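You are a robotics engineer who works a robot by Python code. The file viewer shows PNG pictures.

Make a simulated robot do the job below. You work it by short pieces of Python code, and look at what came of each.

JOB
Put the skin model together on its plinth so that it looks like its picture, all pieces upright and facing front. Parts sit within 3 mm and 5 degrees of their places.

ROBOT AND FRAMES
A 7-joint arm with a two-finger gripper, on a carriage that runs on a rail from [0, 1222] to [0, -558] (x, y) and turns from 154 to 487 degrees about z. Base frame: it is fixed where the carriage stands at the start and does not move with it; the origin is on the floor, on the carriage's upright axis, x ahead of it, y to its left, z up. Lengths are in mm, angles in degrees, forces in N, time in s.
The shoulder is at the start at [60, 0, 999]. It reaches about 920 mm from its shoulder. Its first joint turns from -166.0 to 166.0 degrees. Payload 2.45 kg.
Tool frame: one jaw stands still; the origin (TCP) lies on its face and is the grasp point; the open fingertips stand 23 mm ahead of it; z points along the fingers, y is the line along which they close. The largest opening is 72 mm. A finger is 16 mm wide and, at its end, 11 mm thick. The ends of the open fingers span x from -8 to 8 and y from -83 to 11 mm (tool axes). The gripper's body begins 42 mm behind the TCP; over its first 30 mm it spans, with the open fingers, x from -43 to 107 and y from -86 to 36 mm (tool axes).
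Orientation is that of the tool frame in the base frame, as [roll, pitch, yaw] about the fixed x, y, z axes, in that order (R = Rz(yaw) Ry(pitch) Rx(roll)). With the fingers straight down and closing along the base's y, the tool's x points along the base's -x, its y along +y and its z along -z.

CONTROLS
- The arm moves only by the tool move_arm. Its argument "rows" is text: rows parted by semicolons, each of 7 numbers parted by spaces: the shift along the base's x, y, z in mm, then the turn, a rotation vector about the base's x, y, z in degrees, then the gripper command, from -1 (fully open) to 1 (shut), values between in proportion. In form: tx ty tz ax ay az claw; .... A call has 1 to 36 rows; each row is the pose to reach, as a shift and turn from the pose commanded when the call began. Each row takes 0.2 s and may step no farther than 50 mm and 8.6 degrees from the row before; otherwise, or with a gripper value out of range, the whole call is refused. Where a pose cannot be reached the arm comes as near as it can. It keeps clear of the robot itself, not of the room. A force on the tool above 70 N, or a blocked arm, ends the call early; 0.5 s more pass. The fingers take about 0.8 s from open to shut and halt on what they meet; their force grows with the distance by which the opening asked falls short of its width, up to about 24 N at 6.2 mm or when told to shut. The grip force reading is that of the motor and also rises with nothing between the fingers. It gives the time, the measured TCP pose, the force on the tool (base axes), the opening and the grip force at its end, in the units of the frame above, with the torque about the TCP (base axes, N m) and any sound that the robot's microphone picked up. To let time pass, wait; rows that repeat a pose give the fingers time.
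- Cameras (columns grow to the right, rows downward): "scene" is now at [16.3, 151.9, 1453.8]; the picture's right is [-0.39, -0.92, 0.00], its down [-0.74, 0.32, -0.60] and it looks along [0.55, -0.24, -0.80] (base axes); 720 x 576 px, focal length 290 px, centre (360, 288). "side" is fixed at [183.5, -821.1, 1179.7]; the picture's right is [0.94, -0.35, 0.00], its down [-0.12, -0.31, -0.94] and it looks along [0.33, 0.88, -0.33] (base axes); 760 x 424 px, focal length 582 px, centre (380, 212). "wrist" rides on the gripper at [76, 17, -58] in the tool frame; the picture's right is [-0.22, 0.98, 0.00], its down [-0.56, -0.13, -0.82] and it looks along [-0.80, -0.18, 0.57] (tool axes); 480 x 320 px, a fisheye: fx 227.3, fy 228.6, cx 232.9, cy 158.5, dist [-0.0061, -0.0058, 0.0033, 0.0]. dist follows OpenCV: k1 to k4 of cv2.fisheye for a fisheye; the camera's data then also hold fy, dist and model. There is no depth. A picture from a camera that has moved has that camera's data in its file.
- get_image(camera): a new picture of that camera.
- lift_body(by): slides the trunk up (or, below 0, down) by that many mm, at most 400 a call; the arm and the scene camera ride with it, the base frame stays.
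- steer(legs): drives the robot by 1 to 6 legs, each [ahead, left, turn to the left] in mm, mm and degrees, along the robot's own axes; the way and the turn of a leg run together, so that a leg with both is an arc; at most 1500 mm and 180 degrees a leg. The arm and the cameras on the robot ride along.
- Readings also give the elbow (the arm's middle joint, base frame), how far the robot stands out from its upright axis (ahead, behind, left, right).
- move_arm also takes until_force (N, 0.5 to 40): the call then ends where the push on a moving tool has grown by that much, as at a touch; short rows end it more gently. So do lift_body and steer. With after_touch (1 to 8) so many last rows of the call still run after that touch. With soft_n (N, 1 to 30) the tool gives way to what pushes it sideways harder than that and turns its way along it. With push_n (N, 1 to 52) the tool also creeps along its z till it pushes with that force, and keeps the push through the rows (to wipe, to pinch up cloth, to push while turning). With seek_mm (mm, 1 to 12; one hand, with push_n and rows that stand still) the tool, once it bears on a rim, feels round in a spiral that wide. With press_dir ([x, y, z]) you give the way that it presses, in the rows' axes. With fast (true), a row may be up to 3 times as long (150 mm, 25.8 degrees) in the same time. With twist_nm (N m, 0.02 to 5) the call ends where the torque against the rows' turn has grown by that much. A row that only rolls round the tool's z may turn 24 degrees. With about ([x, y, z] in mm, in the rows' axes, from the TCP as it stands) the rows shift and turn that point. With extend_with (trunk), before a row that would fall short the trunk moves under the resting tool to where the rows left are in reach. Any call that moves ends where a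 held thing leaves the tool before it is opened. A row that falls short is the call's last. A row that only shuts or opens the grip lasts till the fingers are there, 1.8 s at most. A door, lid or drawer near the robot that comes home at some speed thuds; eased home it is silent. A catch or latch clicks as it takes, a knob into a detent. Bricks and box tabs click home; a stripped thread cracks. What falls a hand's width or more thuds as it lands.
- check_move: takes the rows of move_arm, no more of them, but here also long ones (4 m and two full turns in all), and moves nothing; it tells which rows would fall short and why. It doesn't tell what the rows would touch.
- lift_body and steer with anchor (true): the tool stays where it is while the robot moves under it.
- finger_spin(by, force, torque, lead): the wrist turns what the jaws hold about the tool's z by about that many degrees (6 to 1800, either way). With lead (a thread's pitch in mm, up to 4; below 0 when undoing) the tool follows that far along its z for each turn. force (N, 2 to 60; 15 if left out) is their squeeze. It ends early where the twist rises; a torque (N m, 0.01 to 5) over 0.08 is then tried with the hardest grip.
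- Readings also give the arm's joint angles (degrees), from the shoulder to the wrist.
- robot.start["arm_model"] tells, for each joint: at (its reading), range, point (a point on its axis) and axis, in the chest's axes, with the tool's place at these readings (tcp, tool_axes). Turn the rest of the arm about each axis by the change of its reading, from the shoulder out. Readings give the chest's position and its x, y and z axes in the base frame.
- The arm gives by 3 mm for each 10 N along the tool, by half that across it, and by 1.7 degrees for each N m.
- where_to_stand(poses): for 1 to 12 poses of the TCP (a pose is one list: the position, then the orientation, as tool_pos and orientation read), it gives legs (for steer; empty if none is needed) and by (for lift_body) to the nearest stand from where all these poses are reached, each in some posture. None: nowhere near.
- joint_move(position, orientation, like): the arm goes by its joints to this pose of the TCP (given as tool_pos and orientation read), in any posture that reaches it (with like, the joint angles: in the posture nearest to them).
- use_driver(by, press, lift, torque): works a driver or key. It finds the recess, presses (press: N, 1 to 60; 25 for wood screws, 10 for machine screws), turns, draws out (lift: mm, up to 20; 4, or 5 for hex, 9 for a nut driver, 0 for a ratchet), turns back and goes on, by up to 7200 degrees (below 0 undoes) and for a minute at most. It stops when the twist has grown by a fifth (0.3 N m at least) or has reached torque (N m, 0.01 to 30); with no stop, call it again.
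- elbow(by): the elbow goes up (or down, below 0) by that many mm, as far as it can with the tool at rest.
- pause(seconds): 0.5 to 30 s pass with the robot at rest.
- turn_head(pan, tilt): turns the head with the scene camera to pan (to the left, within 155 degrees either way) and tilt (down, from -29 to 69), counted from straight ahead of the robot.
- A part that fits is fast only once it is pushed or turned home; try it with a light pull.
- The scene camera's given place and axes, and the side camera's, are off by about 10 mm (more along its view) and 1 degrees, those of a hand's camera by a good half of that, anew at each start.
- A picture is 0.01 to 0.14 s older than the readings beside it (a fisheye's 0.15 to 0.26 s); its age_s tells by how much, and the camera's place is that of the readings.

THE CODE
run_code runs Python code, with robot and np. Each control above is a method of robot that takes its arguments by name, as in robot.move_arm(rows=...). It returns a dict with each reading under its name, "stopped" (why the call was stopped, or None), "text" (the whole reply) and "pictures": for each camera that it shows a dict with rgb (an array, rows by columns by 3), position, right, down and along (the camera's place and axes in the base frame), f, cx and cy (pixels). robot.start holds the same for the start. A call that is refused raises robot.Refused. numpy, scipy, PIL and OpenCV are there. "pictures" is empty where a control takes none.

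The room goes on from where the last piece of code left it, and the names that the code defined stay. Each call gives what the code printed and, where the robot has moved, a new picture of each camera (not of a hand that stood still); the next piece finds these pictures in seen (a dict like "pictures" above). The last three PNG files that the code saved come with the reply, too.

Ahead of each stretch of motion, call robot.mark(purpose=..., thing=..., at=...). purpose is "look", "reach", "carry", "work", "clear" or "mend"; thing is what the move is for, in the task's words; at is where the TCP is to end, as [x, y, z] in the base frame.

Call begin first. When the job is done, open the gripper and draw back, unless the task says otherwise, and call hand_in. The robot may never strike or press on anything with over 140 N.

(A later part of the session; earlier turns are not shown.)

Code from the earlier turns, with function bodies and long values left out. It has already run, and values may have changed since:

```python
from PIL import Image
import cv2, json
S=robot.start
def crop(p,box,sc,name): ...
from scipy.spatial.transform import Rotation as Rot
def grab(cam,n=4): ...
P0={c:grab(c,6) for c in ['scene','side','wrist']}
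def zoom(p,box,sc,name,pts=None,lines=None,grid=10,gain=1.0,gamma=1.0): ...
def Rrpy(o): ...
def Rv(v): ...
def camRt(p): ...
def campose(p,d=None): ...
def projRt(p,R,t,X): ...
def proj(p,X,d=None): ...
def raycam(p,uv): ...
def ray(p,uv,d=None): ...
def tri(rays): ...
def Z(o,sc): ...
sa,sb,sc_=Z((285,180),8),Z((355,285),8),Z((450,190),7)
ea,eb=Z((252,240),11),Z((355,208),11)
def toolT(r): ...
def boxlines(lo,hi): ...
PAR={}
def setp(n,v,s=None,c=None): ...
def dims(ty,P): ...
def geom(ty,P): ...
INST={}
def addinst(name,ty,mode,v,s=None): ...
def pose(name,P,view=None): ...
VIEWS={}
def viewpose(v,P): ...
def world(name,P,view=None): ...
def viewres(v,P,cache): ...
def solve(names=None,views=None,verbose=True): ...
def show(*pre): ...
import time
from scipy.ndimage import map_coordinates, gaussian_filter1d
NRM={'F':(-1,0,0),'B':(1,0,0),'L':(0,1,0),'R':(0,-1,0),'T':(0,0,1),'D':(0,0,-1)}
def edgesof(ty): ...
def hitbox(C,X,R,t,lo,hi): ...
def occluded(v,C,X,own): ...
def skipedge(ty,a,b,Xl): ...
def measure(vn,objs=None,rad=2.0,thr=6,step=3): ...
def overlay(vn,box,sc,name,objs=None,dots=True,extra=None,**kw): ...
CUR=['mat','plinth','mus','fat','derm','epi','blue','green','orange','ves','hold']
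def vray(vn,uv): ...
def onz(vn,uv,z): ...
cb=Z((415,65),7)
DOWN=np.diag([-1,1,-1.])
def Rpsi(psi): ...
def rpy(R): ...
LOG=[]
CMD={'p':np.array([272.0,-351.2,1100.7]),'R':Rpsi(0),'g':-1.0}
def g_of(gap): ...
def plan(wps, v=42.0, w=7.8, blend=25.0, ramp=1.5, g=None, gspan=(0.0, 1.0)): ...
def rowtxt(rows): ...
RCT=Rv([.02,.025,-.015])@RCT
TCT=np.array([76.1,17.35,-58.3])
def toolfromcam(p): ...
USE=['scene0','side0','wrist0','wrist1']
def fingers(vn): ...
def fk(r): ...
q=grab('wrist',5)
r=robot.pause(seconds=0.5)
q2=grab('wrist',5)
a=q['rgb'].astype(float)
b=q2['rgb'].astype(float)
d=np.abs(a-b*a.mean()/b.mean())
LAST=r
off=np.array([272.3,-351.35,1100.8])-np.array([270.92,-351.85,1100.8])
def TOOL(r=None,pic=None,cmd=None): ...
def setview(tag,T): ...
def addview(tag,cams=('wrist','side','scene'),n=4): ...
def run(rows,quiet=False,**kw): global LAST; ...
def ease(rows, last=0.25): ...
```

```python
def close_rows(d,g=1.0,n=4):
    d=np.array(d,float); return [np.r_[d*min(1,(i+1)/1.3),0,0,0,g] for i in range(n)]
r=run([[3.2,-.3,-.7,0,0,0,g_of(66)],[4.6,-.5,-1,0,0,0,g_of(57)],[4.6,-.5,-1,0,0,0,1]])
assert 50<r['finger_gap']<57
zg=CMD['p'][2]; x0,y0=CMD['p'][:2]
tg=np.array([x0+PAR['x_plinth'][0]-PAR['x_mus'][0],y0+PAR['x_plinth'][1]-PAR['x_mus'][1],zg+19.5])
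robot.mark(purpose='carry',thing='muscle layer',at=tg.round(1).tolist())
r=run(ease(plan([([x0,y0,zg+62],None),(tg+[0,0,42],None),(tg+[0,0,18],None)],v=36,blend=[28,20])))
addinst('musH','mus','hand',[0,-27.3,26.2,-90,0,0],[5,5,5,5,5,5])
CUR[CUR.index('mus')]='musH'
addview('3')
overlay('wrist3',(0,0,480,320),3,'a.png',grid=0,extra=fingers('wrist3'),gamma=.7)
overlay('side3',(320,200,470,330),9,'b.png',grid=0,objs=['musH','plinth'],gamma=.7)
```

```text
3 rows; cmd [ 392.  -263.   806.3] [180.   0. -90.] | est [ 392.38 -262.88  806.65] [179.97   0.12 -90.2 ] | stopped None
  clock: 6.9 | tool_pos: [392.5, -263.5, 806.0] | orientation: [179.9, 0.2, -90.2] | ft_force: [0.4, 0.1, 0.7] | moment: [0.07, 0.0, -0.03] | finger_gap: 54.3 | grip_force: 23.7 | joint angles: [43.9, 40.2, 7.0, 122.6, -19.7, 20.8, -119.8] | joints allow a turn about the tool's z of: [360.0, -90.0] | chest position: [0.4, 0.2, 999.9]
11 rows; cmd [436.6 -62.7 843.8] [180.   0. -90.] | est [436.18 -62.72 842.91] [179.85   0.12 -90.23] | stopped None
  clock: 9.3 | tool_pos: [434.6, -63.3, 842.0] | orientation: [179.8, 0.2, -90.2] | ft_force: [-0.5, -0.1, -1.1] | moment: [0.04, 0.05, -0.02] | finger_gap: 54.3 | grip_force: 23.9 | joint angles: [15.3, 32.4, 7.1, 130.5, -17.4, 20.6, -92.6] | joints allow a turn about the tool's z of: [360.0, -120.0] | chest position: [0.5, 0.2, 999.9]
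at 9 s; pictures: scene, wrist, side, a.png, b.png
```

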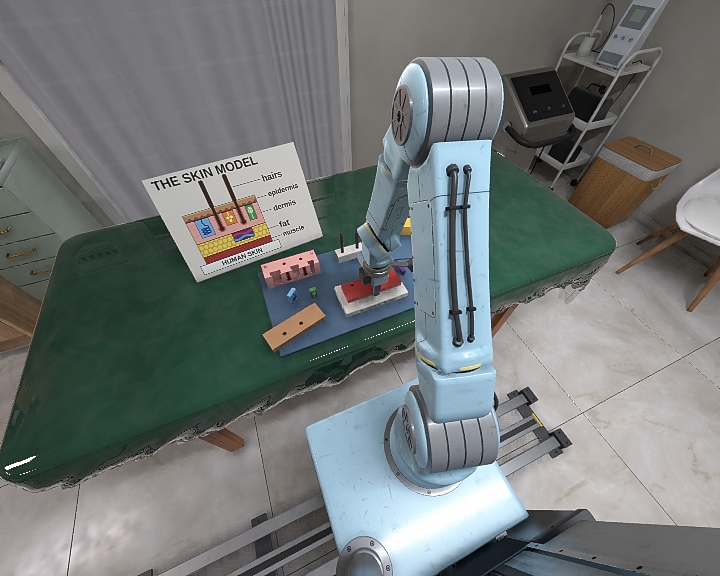

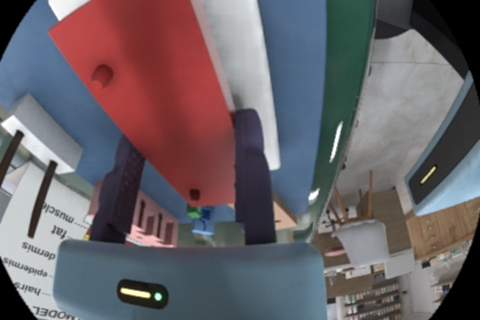

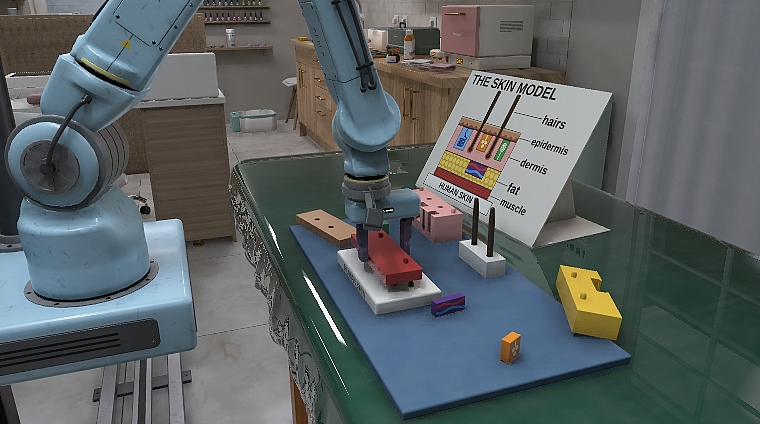

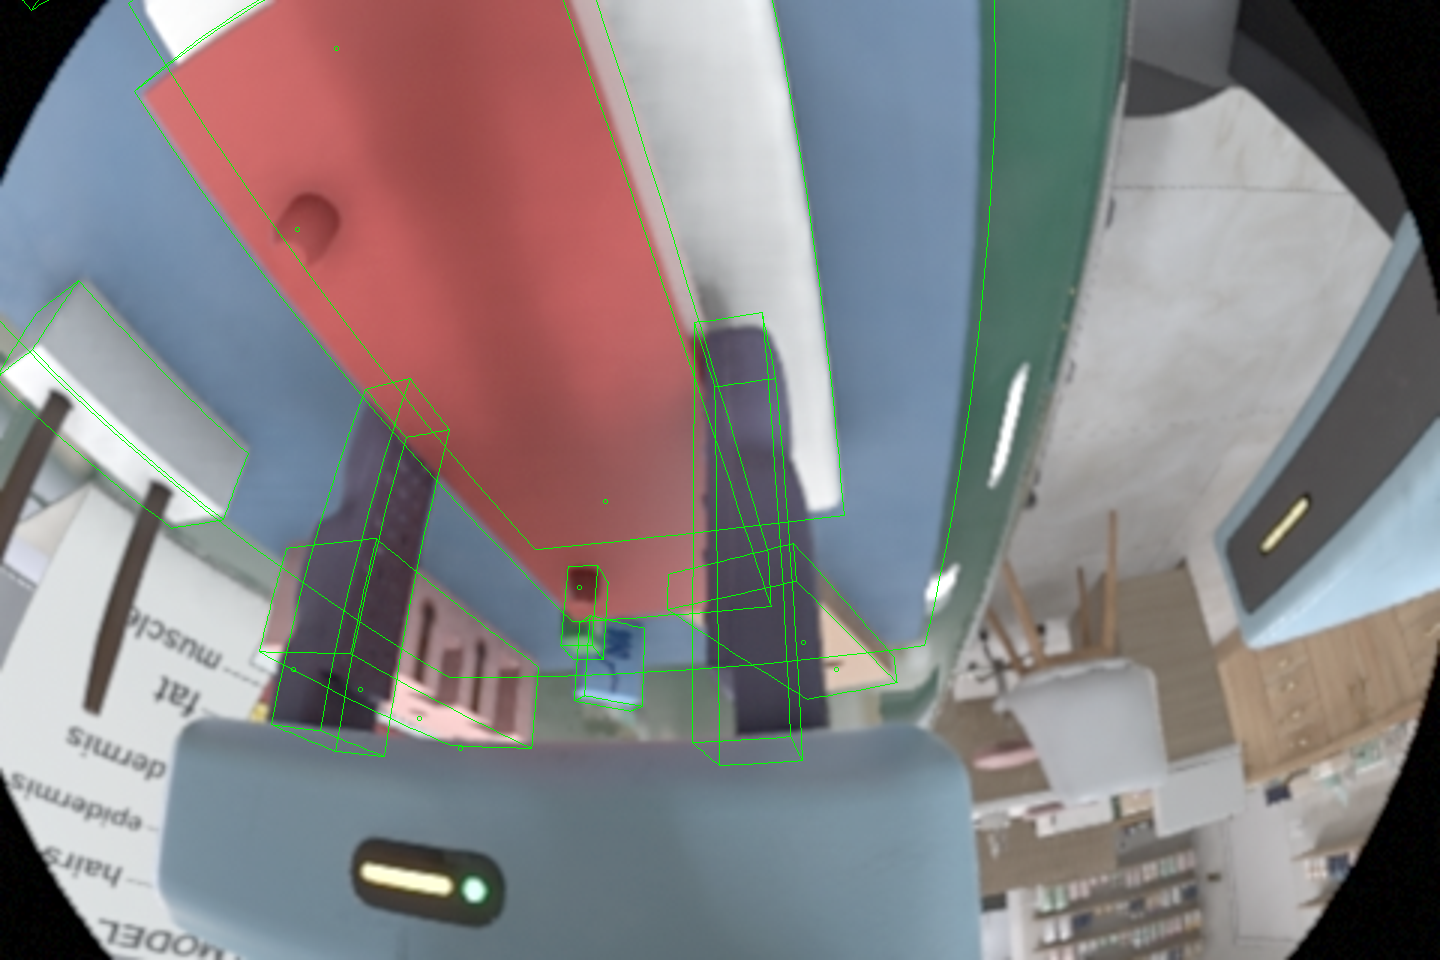

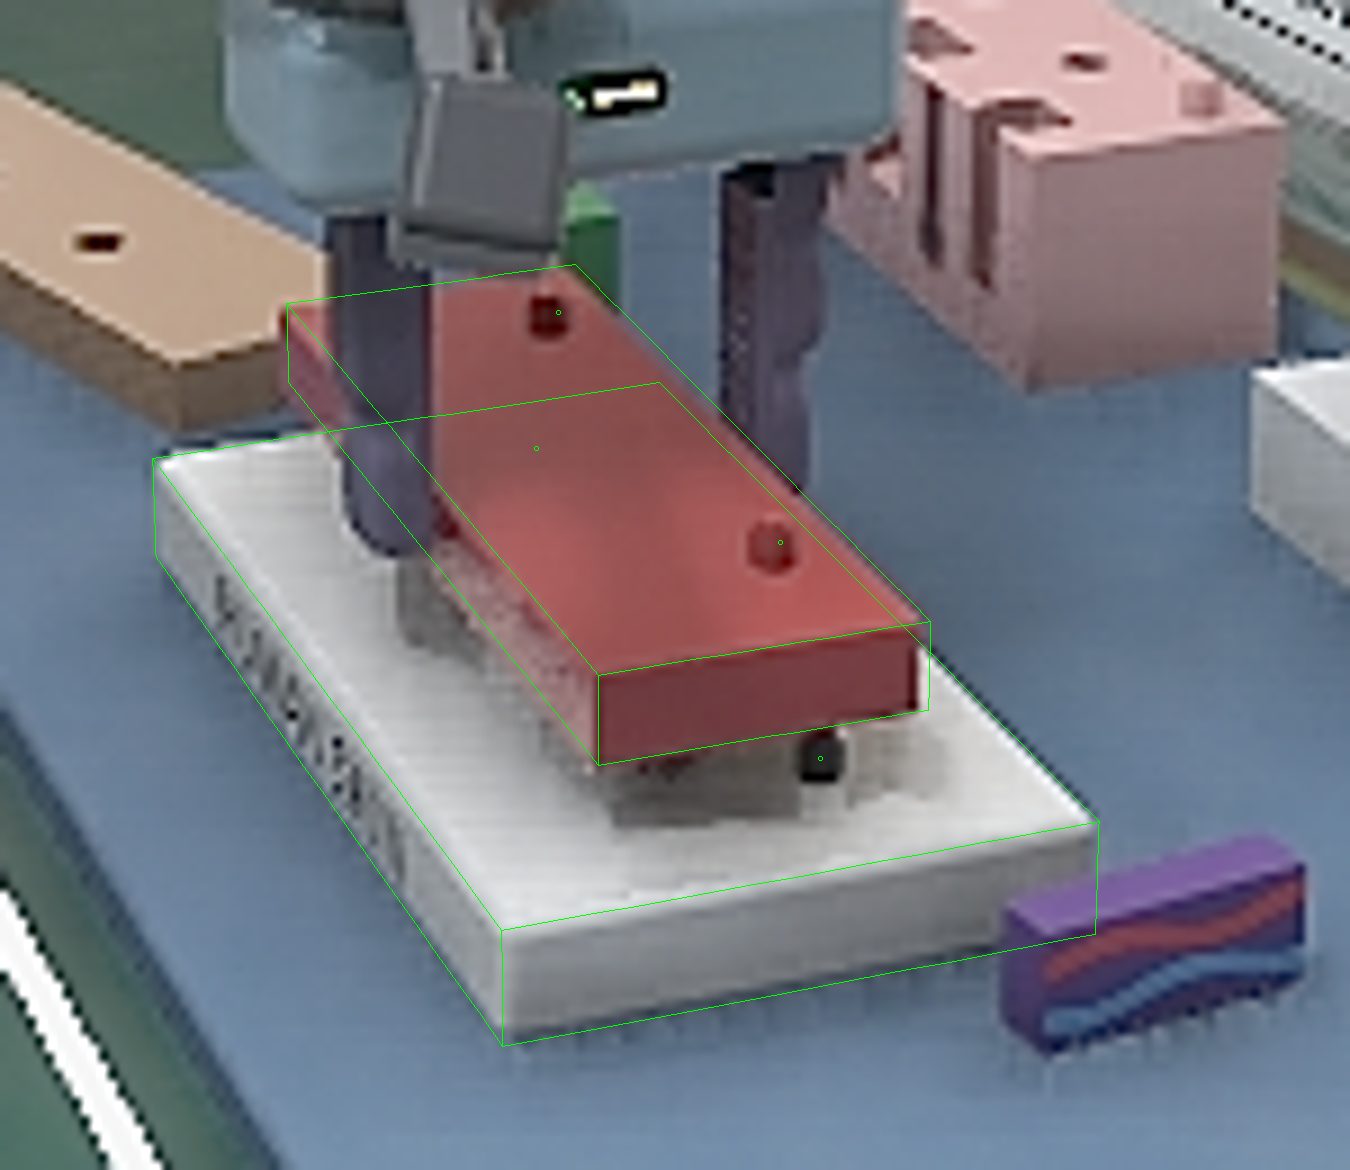

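```python
def fit(tag,own,names=None,rads=(4,2.5,2),cams=('wrist','side','scene'),wobjs=None):
    vs=[c+tag for c in cams]
    for vn in vs:
        if vn not in USE: USE.append(vn)
    for rad in rads:
        for vn in vs: measure(vn,wobjs if vn.startswith('wrist') else own,rad=rad if vn.startswith('wrist') else min(rad,2))
        solve(names=['j_'+tag]+['x_'+o for o in own]+(names or []),views=vs if not names else USE,verbose=False)
def rel(a,b,vn=None):
    v=VIEWS[vn] if vn else None
    Ra,ta=jpose(a,v); Rb,tb=jpose(b,v)
    return (ta-tb)@Rb,np.degrees(Rot.from_matrix(Rb.T@Ra).as_rotvec())
def jtool(view,P):
    R,t=view['tool']; j=P[view['jt']]; return Rv(j[3:])@R,t+j[:3]
for vn,v in VIEWS.items(): v['jt']='j_'+vn[len(v['cam']):]
_addview=addview
def addview(tag,**k):
    _addview(tag,**k)
    for vn,v in VIEWS.items(): v['jt']='j_'+vn[len(v['cam']):]
_pose=pose
def pose(name,P,view=None):
    if INST[name][1]=='hand':
        v=P['x_'+name]; R,t=jtool(view,P); return R@Rv([v[4],v[5],0])@DOWN@Rv([0,0,v[3]]),t+R@v[:3]
    return _pose(name,P,view)
def jpose(a,v=None): return pose(a,PAR,v)
t0=time.time()
fit('3',['musH']); solve(views=USE); fit('3',['musH'],rads=(2,)); solve(views=USE); print(time.time()-t0)
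show('c_','zmat','x_mus','x_plinth','d_layer','d_plinth','h_mus','j_','p_'); print(rel('musH','plinth','wrist3'))
overlay('wrist3',(0,0,480,320),3,'a.png',grid=0,gamma=.8)
overlay('side3',(320,200,470,330),9,'b.png',grid=0,objs=['musH','plinth'],gamma=.7)
overlay('scene3',(320,250,420,330),12,'c.png',grid=0,objs=['musH','plinth'],gamma=.7)
```

```text
{'scene0': 0.39, 'side0': 0.5, 'wrist0': 0.53, 'wrist1': 0.71, 'wrist2': 0.85, 'wrist3': 0.46, 'side3': 1.43, 'scene3': 0.85}
{'scene0': 0.39, 'side0': 0.5, 'wrist0': 0.53, 'wrist1': 0.71, 'wrist2': 0.85, 'wrist3': 0.47, 'side3': 1.17, 'scene3': 0.88}
3.214625120162964
c_side [-2.68 -3.62  4.68 -0.41 -0.48  0.25] +- [1.2  0.91 1.42 0.05 0.1  0.07]
c_scene [-9.18 -3.38 -2.77  0.49  0.   -0.21] +- [2.32 1.97 1.9  0.12 0.15 0.1 ]
c_wrist [-0.77 -4.59 -5.11 -1.21 -0.21  0.06] +- [0.45 0.92 0.73 0.05 0.11 0.08]
zmat [779.59] +- [1.19]
d_layer [ 54.8  159.84] +- [0.14 0.4 ]
h_mus [15.31] +- [0.14]
d_plinth [ 98.82 188.37  19.91] +- [0.46 0.84 0.3 ]
p_plinth [ 14.48  65.81 -65.67] +- [0.76 1.6  1.28]
p_mus [ 13.64  51.15 -52.13] +- [0.57 1.02 0.81]
p_fat [ 14.02  37.78 -37.25] +- [0.83 1.94 2.1 ]
p_derm [ 14.02  69.55 -69.73] +- [1.17 1.92 1.87]
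x_plinth [464.71 -64.06  -0.13] +- [0.62 0.89 0.2 ]
x_mus [ 419.48 -263.98   -0.18] +- [0.45 0.54 0.12]
j_0 [0.02 0.03 0.   0.   0.01 0.01] +- [0.3  0.3  0.29 0.05 0.05 0.04]
j_1 [ 0.23 -0.24 -0.72 -0.03  0.13  0.13] +- [0.24 0.27 0.3  0.06 0.05 0.06]
j_2 [ 0.02  0.16 -0.41 -0.02  0.06  0.03] +- [0.23 0.24 0.26 0.04 0.04 0.04]
x_musH [  1.48 -26.34  26.87 -89.76   0.72  -0.22] +- [0.9  0.5  1.19 0.15 0.35 0.11]
j_3 [-0.13 -0.09  0.64  0.06 -0.11 -0.05] +- [0.29 0.28 0.27 0.05 0.05 0.04]
(array([-2.1836522 , -0.28358277, 37.37489347]), array([ 0.40042766, -0.68369478,  0.09895784]))
at 9 s; pictures: a.png, b.png, c.png
```

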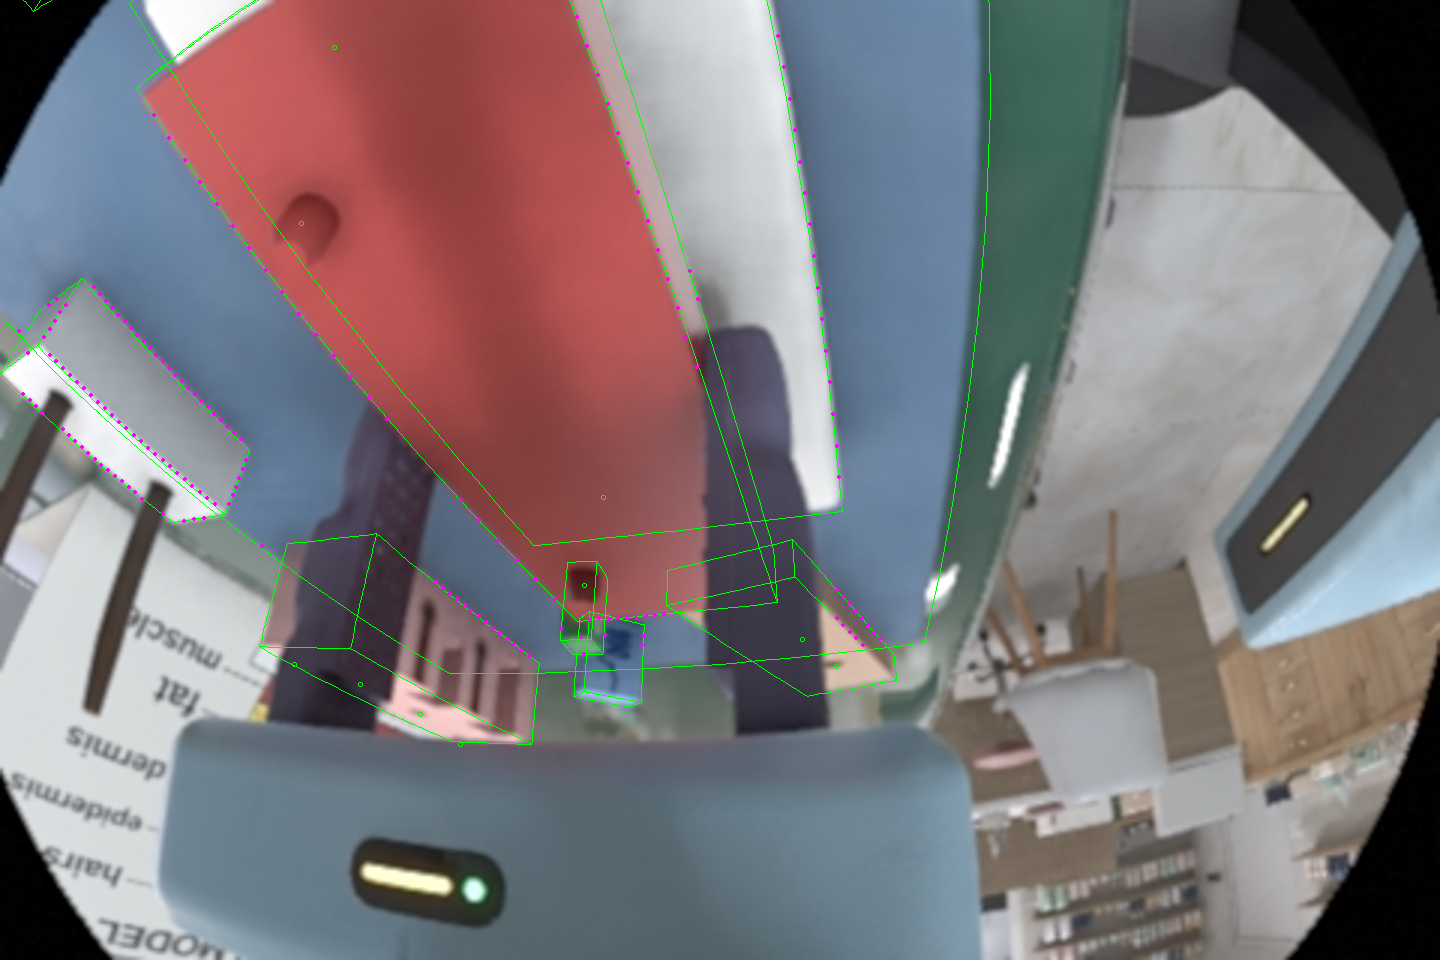

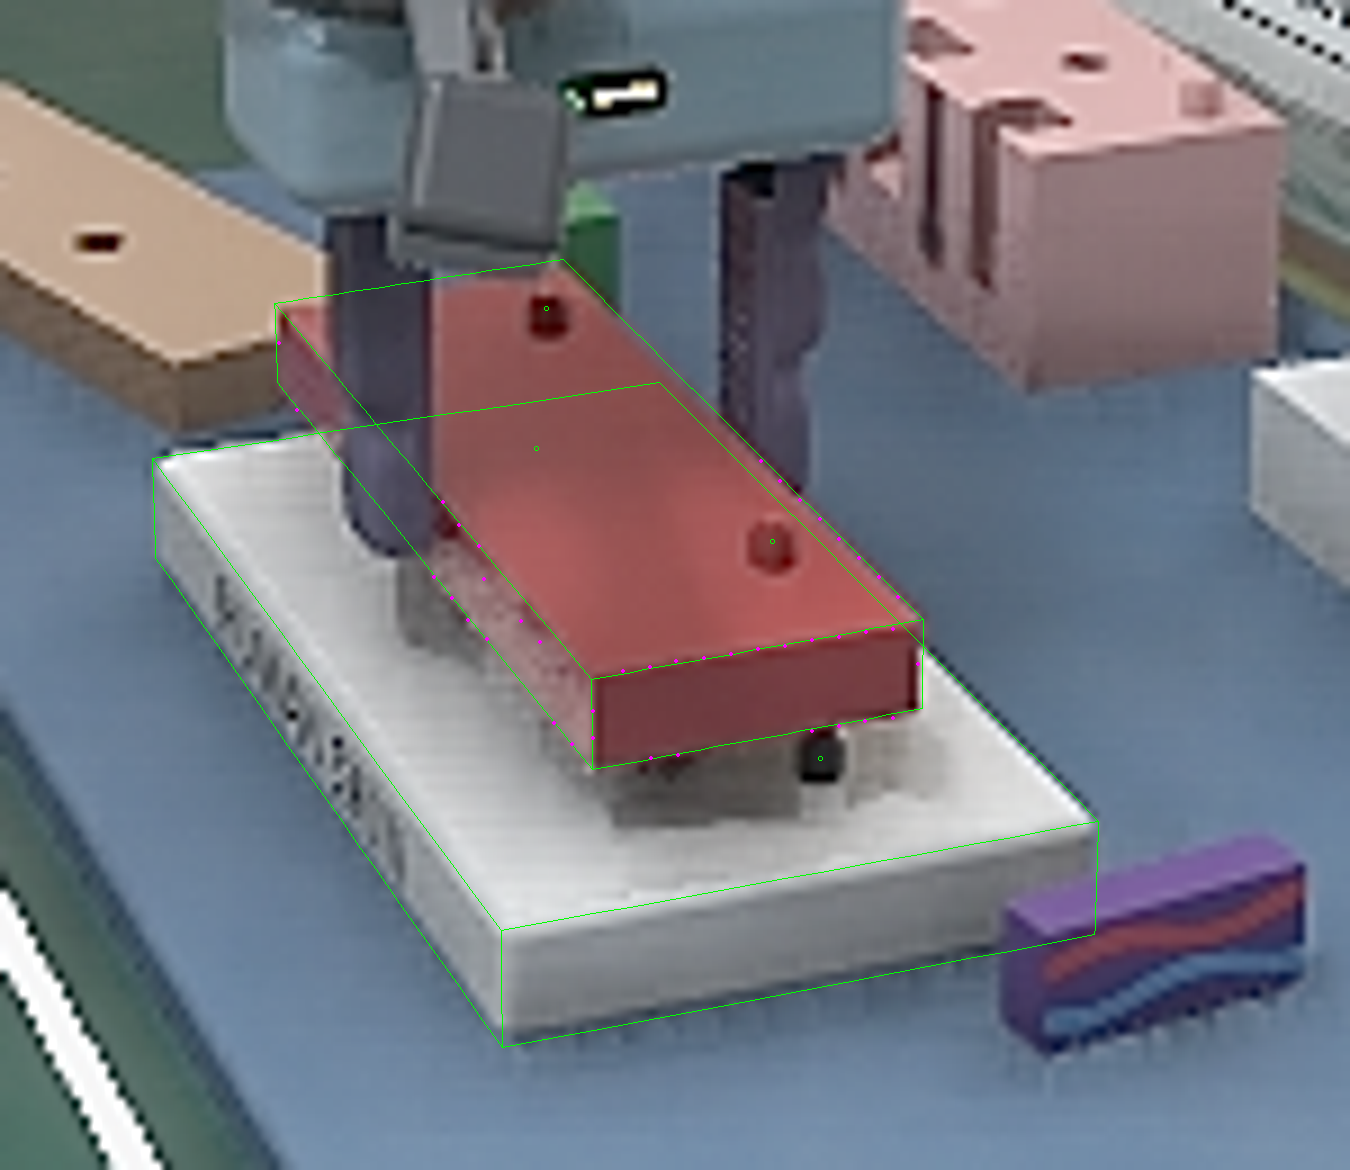

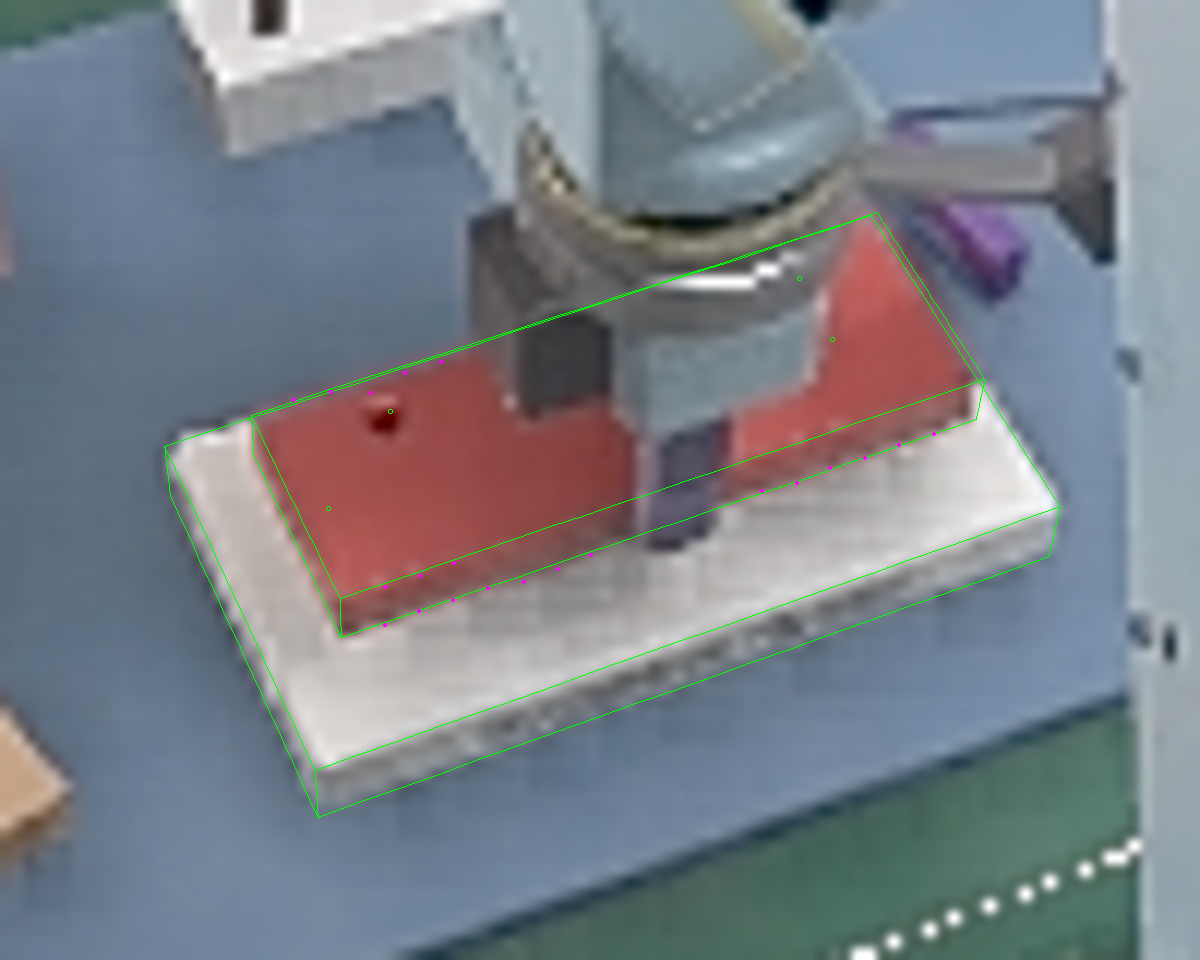

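```python
GAM={'wrist':2.2,'side':2.2,'scene':2.2}
def measure(vn,objs=None,rad=2.0,thr=6,step=3):
    v=VIEWS[vn]; R,t=viewpose(v,PAR); img=v['rgb'].astype(float); Hh,Ww=img.shape[:2]; gm=GAM[v['cam']]; wr=v['cam']=='wrist'
    img=255*(img/255)**gm
    Y=img@np.array([.299,.587,.114]); cw=0.9 if wr else 0.35
    ch=[Y,cw*(img[...,0]-Y)*.713,cw*(img[...,2]-Y)*.564]
    for o in (objs or v['objs']):
        ty=INST[o][0]; Ro,to=pose(o,PAR,v); idx,X=world(o,PAR,v); E=dict(i=[],j=[],t=[],uv=[],n=[],s=[])
        vis=[]
        for a,b,fs in edgesof(ty):
            A,B=X[idx[a]],X[idx[b]]; dv=t-(A+B)/2; dv/=np.linalg.norm(dv)
            fr=[(Ro@NRM[f])@dv for f in fs]
            if max(fr)<0.0: continue
            vis.append((a,b,fs,projRt(v,R,t,np.linspace(A,B,400)),min(fr)<0))
        for a,b,fs,pl,sil in vis:
            if ty=='mat' and 'T' not in fs: continue
            A,B=X[idx[a]],X[idx[b]]
            inside=(pl[1:,0]>0)&(pl[1:,1]>0)&(pl[1:,0]<Ww)&(pl[1:,1]<Hh)
            cum=np.r_[0,np.cumsum(np.linalg.norm(np.diff(pl,axis=0),axis=1)*(inside+1e-6))]; Lp=cum[-1]
            if Lp<5 or Lp>3000: continue
            n=int(np.clip((Lp-4)/step,1,24)); mg=min(max(2.,.04*Lp),6); ts=np.interp(mg+(np.arange(n)+.5)/n*(Lp-2*mg),cum,np.linspace(0,1,400))
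            Xs=A+(B-A)*ts[:,None]; uv=projRt(v,R,t,Xs); tg=projRt(v,R,t,Xs+(B-A)*1e-3)-uv; tg/=np.linalg.norm(tg,axis=1)[:,None]
            nn=np.stack([-tg[:,1],tg[:,0]],1)
            bad=occluded(v,t,Xs,o)|skipedge(ty,a,b,(Xs-to)@Ro)|(uv[:,0]<4)|(uv[:,1]<4)|(uv[:,0]>Ww-5)|(uv[:,1]>Hh-5)|(((Xs-t)@R)[:,2]<5)
            if wr: bad|=np.hypot(uv[:,0]-v['cx'],uv[:,1]-v['cy'])>240
            oth=np.concatenate([q[3] for q in vis if (q[0],q[1])!=(a,b)])
            for k in np.where(~bad)[0]:
                dmin=np.linalg.norm(oth-uv[k],axis=1).min(); ex=0
                r=min(rad,max(dmin/2,1.2))
                if dmin<(3.0 if wr else 2.0):
                    if not(wr and sil and dmin<2 and Lp>15): continue
                    ex=dmin*.7; r=rad
                ss=np.arange(-r-2,r+2.01,.25); pts=uv[k]+ss[:,None,None]*nn[k]+np.linspace(-1.3,1.3,5)[None,:,None]*tg[k]
                prof=[map_coordinates(c,[pts[...,1],pts[...,0]],order=1,mode='nearest').mean(1) for c in ch]
                g=np.sqrt(sum(gaussian_filter1d(p,2.4,order=1)**2 for p in prof))*4/(gm*(max(prof[0].mean(),3)/255)**((gm-1)/gm))
                cand=[m for m in range(1,len(ss)-1) if abs(ss[m])<=r and g[m]>=g[m-1] and g[m]>=g[m+1] and g[m]>thr]
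                if not cand: continue
                m=max(cand,key=lambda m:g[m]); s=ss[m]+.25*.5*(g[m-1]-g[m+1])/(g[m-1]-2*g[m]+g[m+1]-1e-9)
                dist=np.linalg.norm(Xs[k]-t); sg=np.hypot(0.45,ex)
                if ty in('plinth','mat','hold'): sg=np.hypot(0.7,1.5*v['f']/dist)
                if 'D' in fs and INST[o][1]!='hand': sg*=1.5
                for kk,val in zip(('i','j','t','uv','n','s'),(idx[a],idx[b],ts[k],uv[k]+s*nn[k],nn[k],sg)): E[kk].append(val)
        v['edges'][o]={k:np.array(x) for k,x in E.items()}
def remeasure():
    for vn in USE: measure(vn,list(VIEWS[vn]['edges']))
for gmv in (1.0,1.6,2.2):
    for c in GAM: GAM[c]=gmv
    for it in range(2): remeasure(); solve(views=USE,verbose=it==1)
    show('c_w','zmat','x_mus','x_plinth','d_layer','d_plinth','h_mus','j_3','p_pl'); print(rel('musH','plinth','wrist3'))
overlay('wrist3',(0,0,480,320),3,'a.png',grid=0,gamma=.8)
```

```text
{'scene0': 0.39, 'side0': 0.51, 'wrist0': 0.52, 'wrist1': 0.69, 'wrist2': 0.8, 'wrist3': 0.45, 'side3': 1.2, 'scene3': 0.93}
c_wrist [-0.66 -4.75 -5.18 -1.21 -0.22  0.06] +- [0.44 0.89 0.73 0.05 0.1  0.08]
zmat [779.47] +- [1.16]
d_layer [ 54.84 159.69] +- [0.13 0.39]
h_mus [15.28] +- [0.14]
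d_plinth [ 98.86 188.29  19.99] +- [0.45 0.82 0.3 ]
p_plinth [ 14.52  65.82 -65.63] +- [0.76 1.59 1.27]
x_plinth [464.59 -64.17  -0.14] +- [0.61 0.85 0.2 ]
x_mus [ 419.4  -263.86   -0.19] +- [0.45 0.52 0.12]
x_musH [  2.1  -26.07  26.72 -89.74   0.43  -0.27] +- [0.58 0.46 1.11 0.15 0.29 0.1 ]
j_3 [-0.12 -0.02  0.67  0.06 -0.12 -0.05] +- [0.29 0.28 0.27 0.05 0.05 0.04]
(array([-2.33215204, -0.72598648, 37.68694223]), array([ 0.44858115, -0.39839012,  0.11908243]))
{'scene0': 0.36, 'side0': 0.49, 'wrist0': 0.47, 'wrist1': 0.51, 'wrist2': 0.83, 'wrist3': 0.43, 'side3': 1.23, 'scene3': 0.93}
c_wrist [-0.86 -4.66 -5.16 -1.21 -0.18  0.07] +- [0.43 0.89 0.72 0.05 0.1  0.08]
zmat [779.31] +- [1.15]
d_layer [ 54.78 159.44] +- [0.13 0.39]
h_mus [15.4] +- [0.13]
d_plinth [ 98.33 187.58  20.43] +- [0.44 0.82 0.3 ]
p_plinth [ 14.53  65.8  -65.71] +- [0.75 1.57 1.26]
x_plinth [464.61 -64.12  -0.13] +- [0.6  0.86 0.19]
x_mus [ 419.57 -263.78   -0.17] +- [0.44 0.51 0.12]
x_musH [  2.18 -26.2   26.78 -89.79   0.49  -0.25] +- [0.58 0.46 1.1  0.15 0.29 0.1 ]
j_3 [-0.11 -0.01  0.67  0.06 -0.11 -0.05] +- [0.29 0.28 0.27 0.05 0.05 0.04]
(array([-2.20417233, -0.84650804, 37.7757747 ]), array([ 0.42621315, -0.4587088 ,  0.06805454]))
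{'scene0': 0.35, 'side0': 0.48, 'wrist0': 0.48, 'wrist1': 0.48, 'wrist2': 0.93, 'wrist3': 0.45, 'side3': 1.21, 'scene3': 0.93}
c_wrist [-1.27 -4.87 -4.97 -1.23 -0.08  0.07] +- [0.43 0.89 0.72 0.05 0.1  0.08]
zmat [778.63] +- [1.15]
d_layer [ 54.78 159.36] +- [0.13 0.38]
h_mus [15.6] +- [0.14]
d_plinth [ 98.01 187.17  20.87] +- [0.44 0.82 0.3 ]
p_plinth [ 14.49  65.9  -65.81] +- [0.75 1.56 1.26]
x_plinth [464.79 -63.66  -0.08] +- [0.6  0.86 0.19]
x_mus [ 419.88 -263.53   -0.12] +- [0.44 0.51 0.12]
x_musH [  0.58 -26.86  27.89 -89.85   1.08  -0.14] +- [0.54 0.45 1.1  0.15 0.28 0.1 ]
j_3 [-0.1  -0.06  0.65  0.07 -0.1  -0.03] +- [0.29 0.28 0.26 0.05 0.05 0.04]
(array([-1.72513706,  0.2628908 , 37.33350001]), array([ 0.32556779, -1.03124791, -0.03375029]))
at 9 s; pictures: a.png
```

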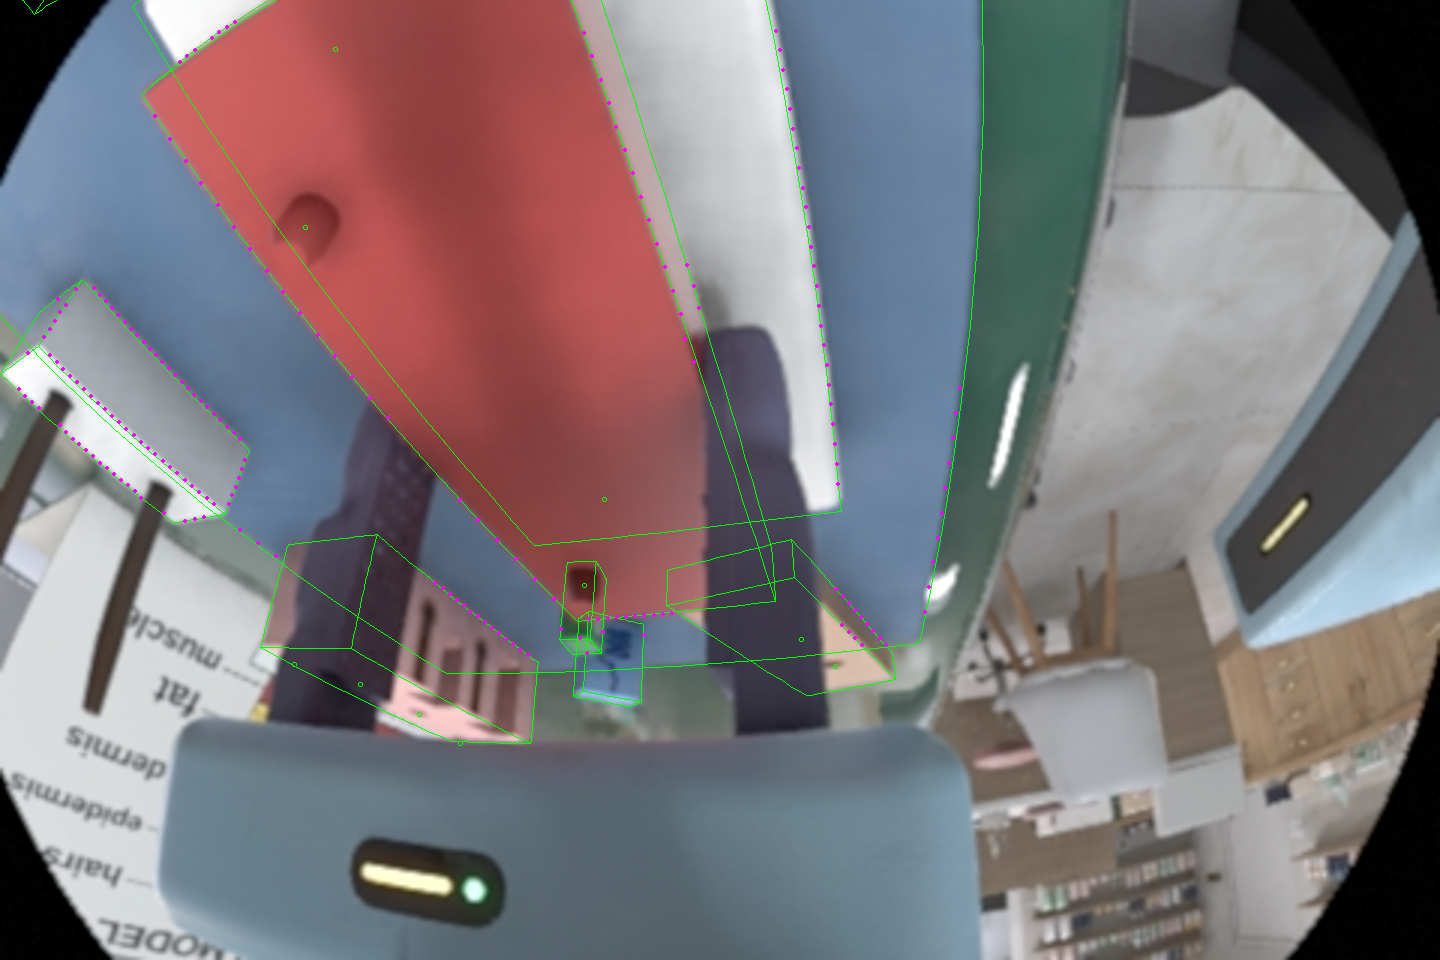

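```python
for c in GAM: GAM[c]=1.9
def down_rows(dx,dy,dz,rot=(0,0,0),first=4.,step=3.,slow=1.5,tail=4.):
    zs=[first]
    while zs[-1]<dz-1e-6: zs.append(min(dz,zs[-1]+(step if zs[-1]+step<=dz-tail else slow)))
    return [[dx,dy,-z,*rot,CMD['g']] for z in zs]
r=run(down_rows(2.2,0,19.5),until_force=6)
addview('4')
fit('4',['musH']); print(rel('musH','plinth','wrist4')); show('x_musH','j_4')
overlay('wrist4',(0,0,480,320),3,'a.png',grid=0,gamma=.8)
zoom(VIEWS['side4'],(320,200,470,330),9,'b.png',grid=0,gamma=.7);
```

```text
9 rows; cmd [438.9 -63.4 828.6] [180.    0.1 -90.2] | est [438.94 -63.45 828.65] [179.97   0.14 -90.16] | stopped stopped in row 8: the force on the tool changed by as much as was asked; the commanded pose now lies on the row's line, as far along as the tool got
  clock: 11.5 | tool_pos: [438.1, -63.9, 827.2] | orientation: [179.9, 0.2, -90.2] | ft_force: [-0.9, 0.2, 0.6] | moment: [-0.16, 0.0, -0.01] | finger_gap: 54.3 | grip_force: 23.6 | joint angles: [14.7, 34.6, 6.3, 130.2, -17.5, 18.1, -91.5] | joints allow a turn about the tool's z of: [360.0, -120.0] | chest position: [0.4, 0.2, 999.9] | stopped in row 8: the force on the tool changed by as much as was asked; the commanded pose now lies on the row's line, as far along as the tool got
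(array([ 0.75613728, -0.50458784, 21.80276799]), array([-0.00097293, -0.14806062, -0.08967167]))
x_musH [  0.45 -26.66  27.43 -90.06   0.28   0.1 ] +- [0.11 0.11 0.11 0.1  0.18 0.07]
j_4 [ 0.01 -0.26 -0.73 -0.04  0.11  0.05] +- [0.12 0.22 0.15 0.04 0.04 0.03]
at 11 s; pictures: scene, wrist, side, a.png, b.png
```

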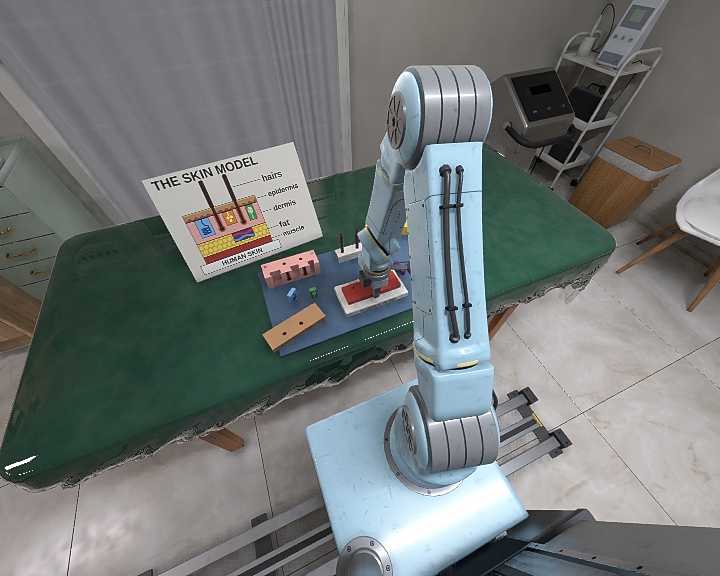

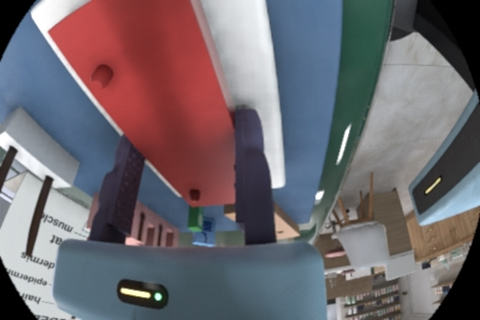

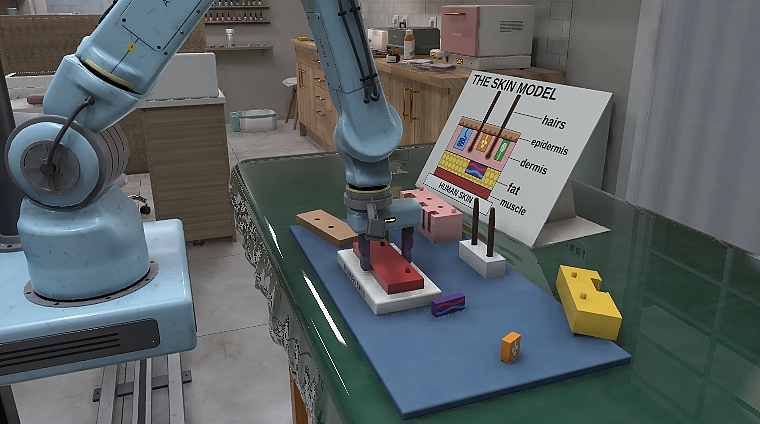

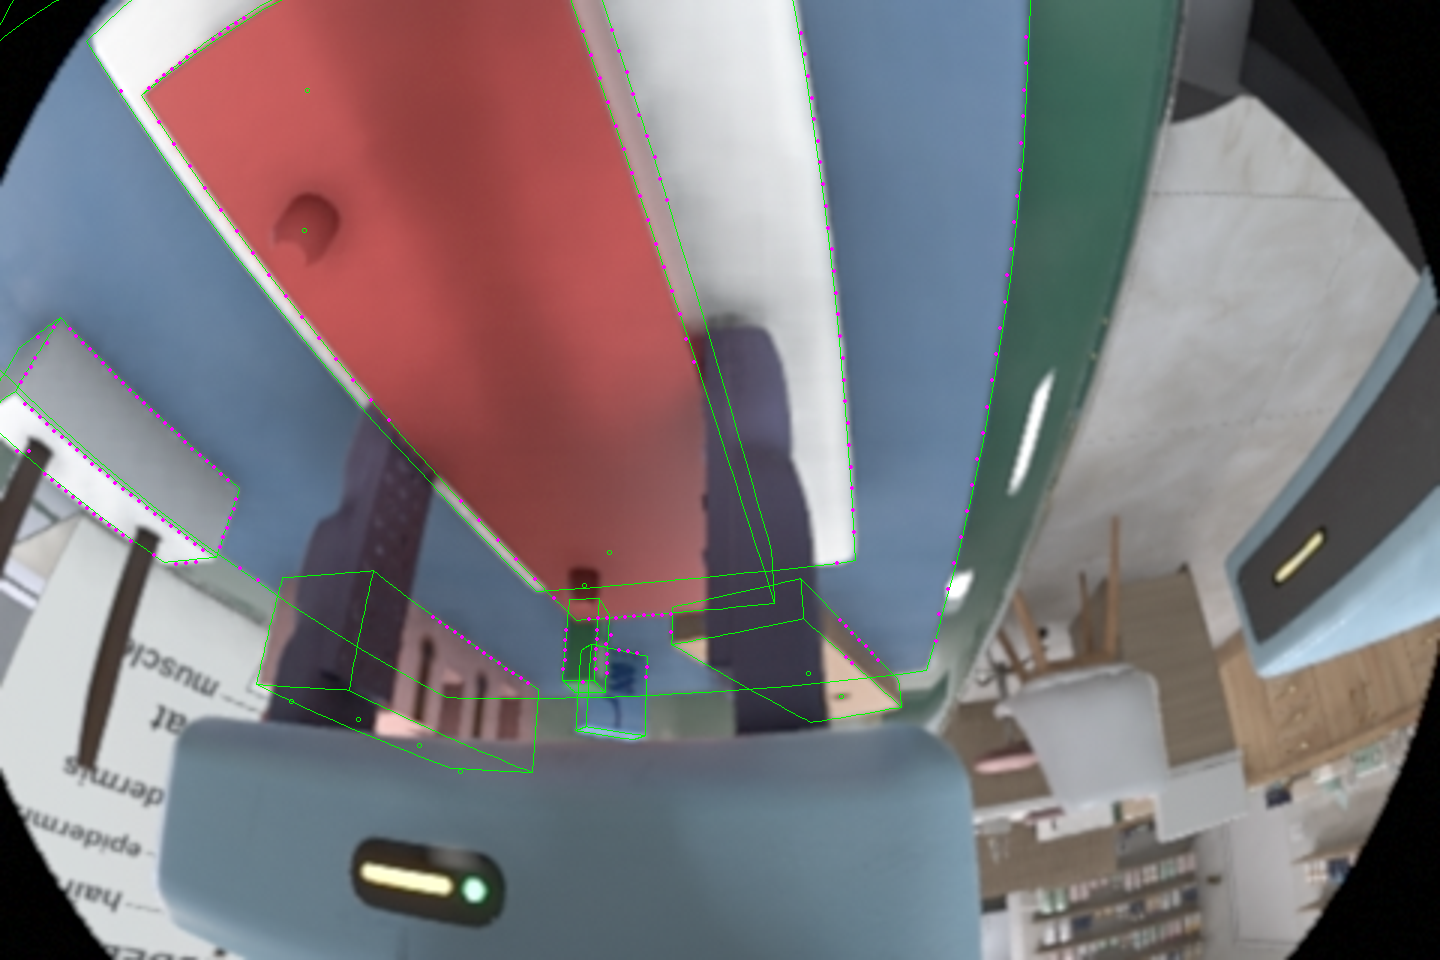

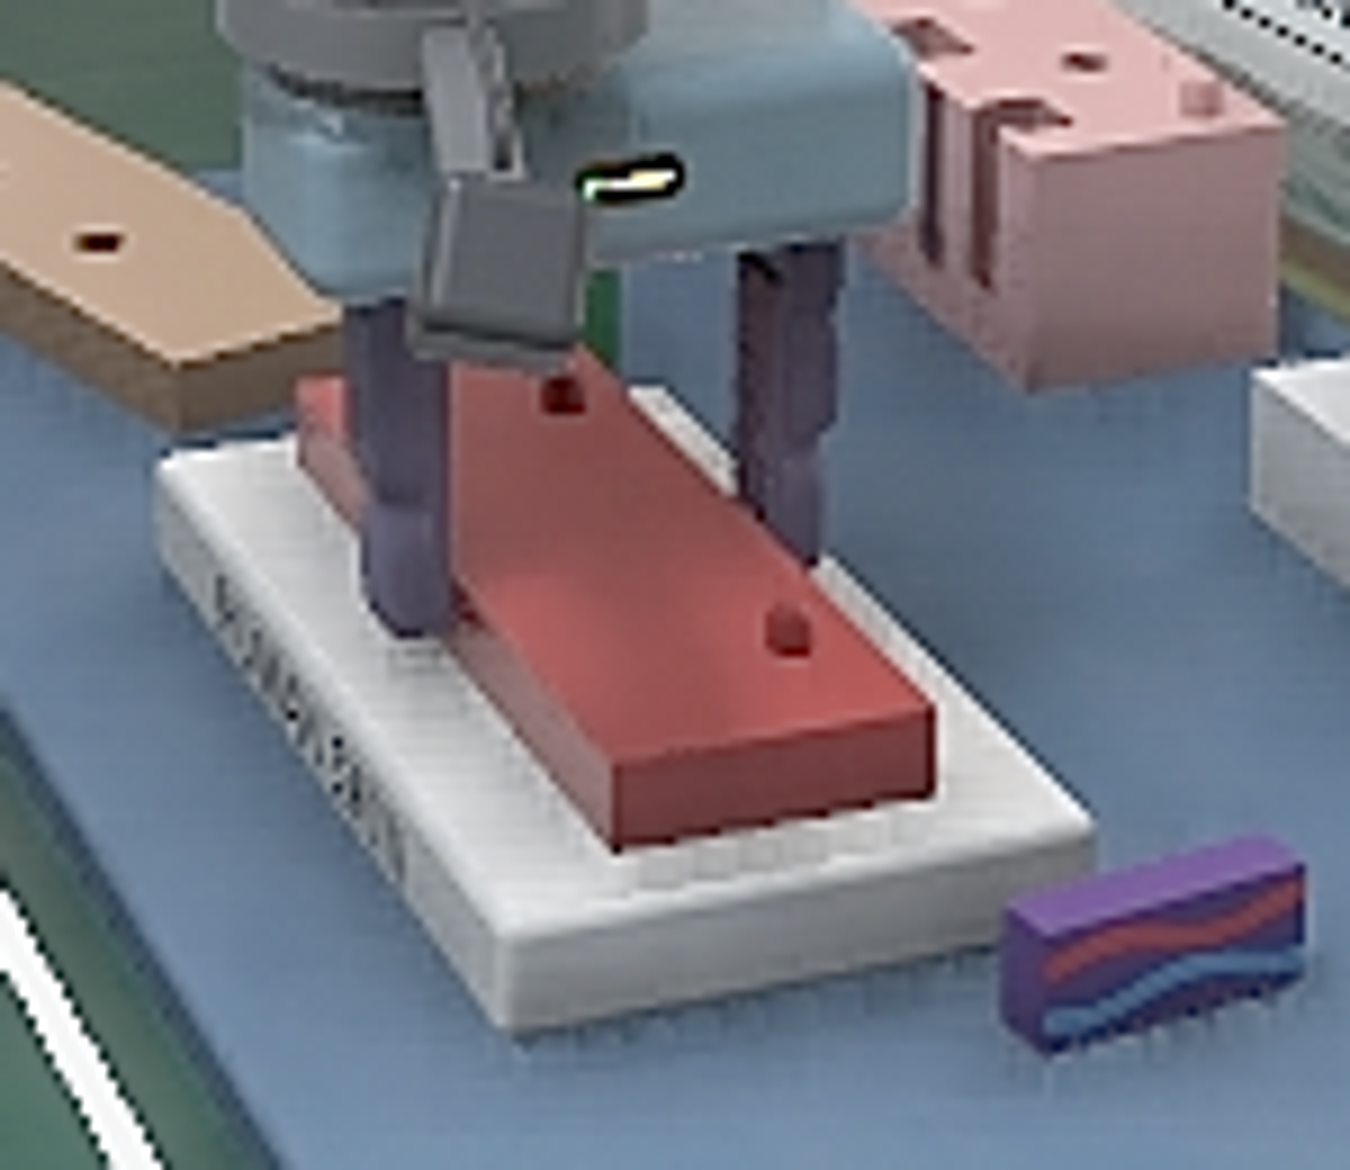

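```python
solve(views=USE); fit('4',['musH'],rads=(2,)); solve(views=USE)
print(rel('musH','plinth','wrist4')); show('c_','zmat','x_musH','x_plinth','x_fat','x_ves')
src=np.float32([cb(403,36),cb(1385,197),cb(818,1283),cb(0,835)]); Wc,Hc=413.5,297.5; k=3.4
Hm=cv2.getPerspectiveTransform(src,np.float32([[0,0],[Wc*k,0],[Wc*k,Hc*k],[0,Hc*k]]))
Image.fromarray(cv2.warpPerspective(P0['side']['rgb'],Hm,(int(Wc*k),int(Hc*k)),flags=cv2.INTER_CUBIC)).save('a.png')
def onface(vn,o,uv,axis=2,val=None):
    R,t=pose(o,PAR,VIEWS[vn]); c,d=vray(vn,uv); c=(c-t)@R; d=d@R
    if val is None: val=dims(INST[o][0],PAR)[2]
    return c+d*(val-c[axis])/d[axis]
for uv in [(986,619),(1025,711),(1063,630),(1107,716),(1050,622)]: print(onface('side0','fat',sc_(*uv)).round(1))
for uv in [(197,357),(305,326),(417,293),(510,266),(607,238),(673,219)]: print(onface('scene0','derm',ea(*uv)).round(1))
```

```text
{'scene0': 0.36, 'side0': 0.48, 'wrist0': 0.48, 'wrist1': 0.47, 'wrist2': 0.93, 'wrist3': 0.49, 'side3': 1.29, 'scene3': 0.97, 'wrist4': 0.37, 'side4': 0.5, 'scene4': 0.34}
{'scene0': 0.36, 'side0': 0.48, 'wrist0': 0.48, 'wrist1': 0.47, 'wrist2': 0.93, 'wrist3': 0.49, 'side3': 1.29, 'scene3': 0.97, 'wrist4': 0.37, 'side4': 0.51, 'scene4': 0.34}
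(array([ 0.88051336, -0.52825658, 21.87473922]), array([ 0.07080143, -0.40799734,  0.01429853]))
c_side [-2.12 -3.63  4.1  -0.41 -0.51  0.24] +- [1.03 0.9  1.3  0.04 0.08 0.06]
c_scene [-9.13 -4.02 -5.42  0.41 -0.1  -0.23] +- [2.21 1.86 1.74 0.12 0.14 0.08]
c_wrist [-1.57 -5.   -4.68 -1.24  0.01  0.08] +- [0.41 0.86 0.71 0.05 0.09 0.07]
zmat [778.49] +- [1.12]
x_plinth [464.91 -63.1   -0.07] +- [0.54 0.79 0.18]
x_ves [ 513.34 -180.19   98.22] +- [0.6  0.63 0.55]
x_fat [ 694.34 -237.05  776.02  150.67   -0.15    8.04] +- [0.97 0.86 1.23 0.13 0.12 0.17]
x_musH [  0.18 -26.91  27.91 -89.93   0.52   0.02] +- [0.51 0.44 1.07 0.12 0.17 0.07]
[-11.8 -44.   31.3]
[-10.3   4.5  31.3]
[-27.7 -45.3  31.3]
[-27.1  -0.5  31.3]
[-25.7 -48.8  31.3]
[-10.9  61.6  49.5]
[-11.4  33.3  49.5]
[-11.6   3.3  49.5]
[-12.  -21.9  49.5]
[-12.4 -48.5  49.5]
[-12.7 -66.8  49.5]
at 11 s; pictures: a.png
```

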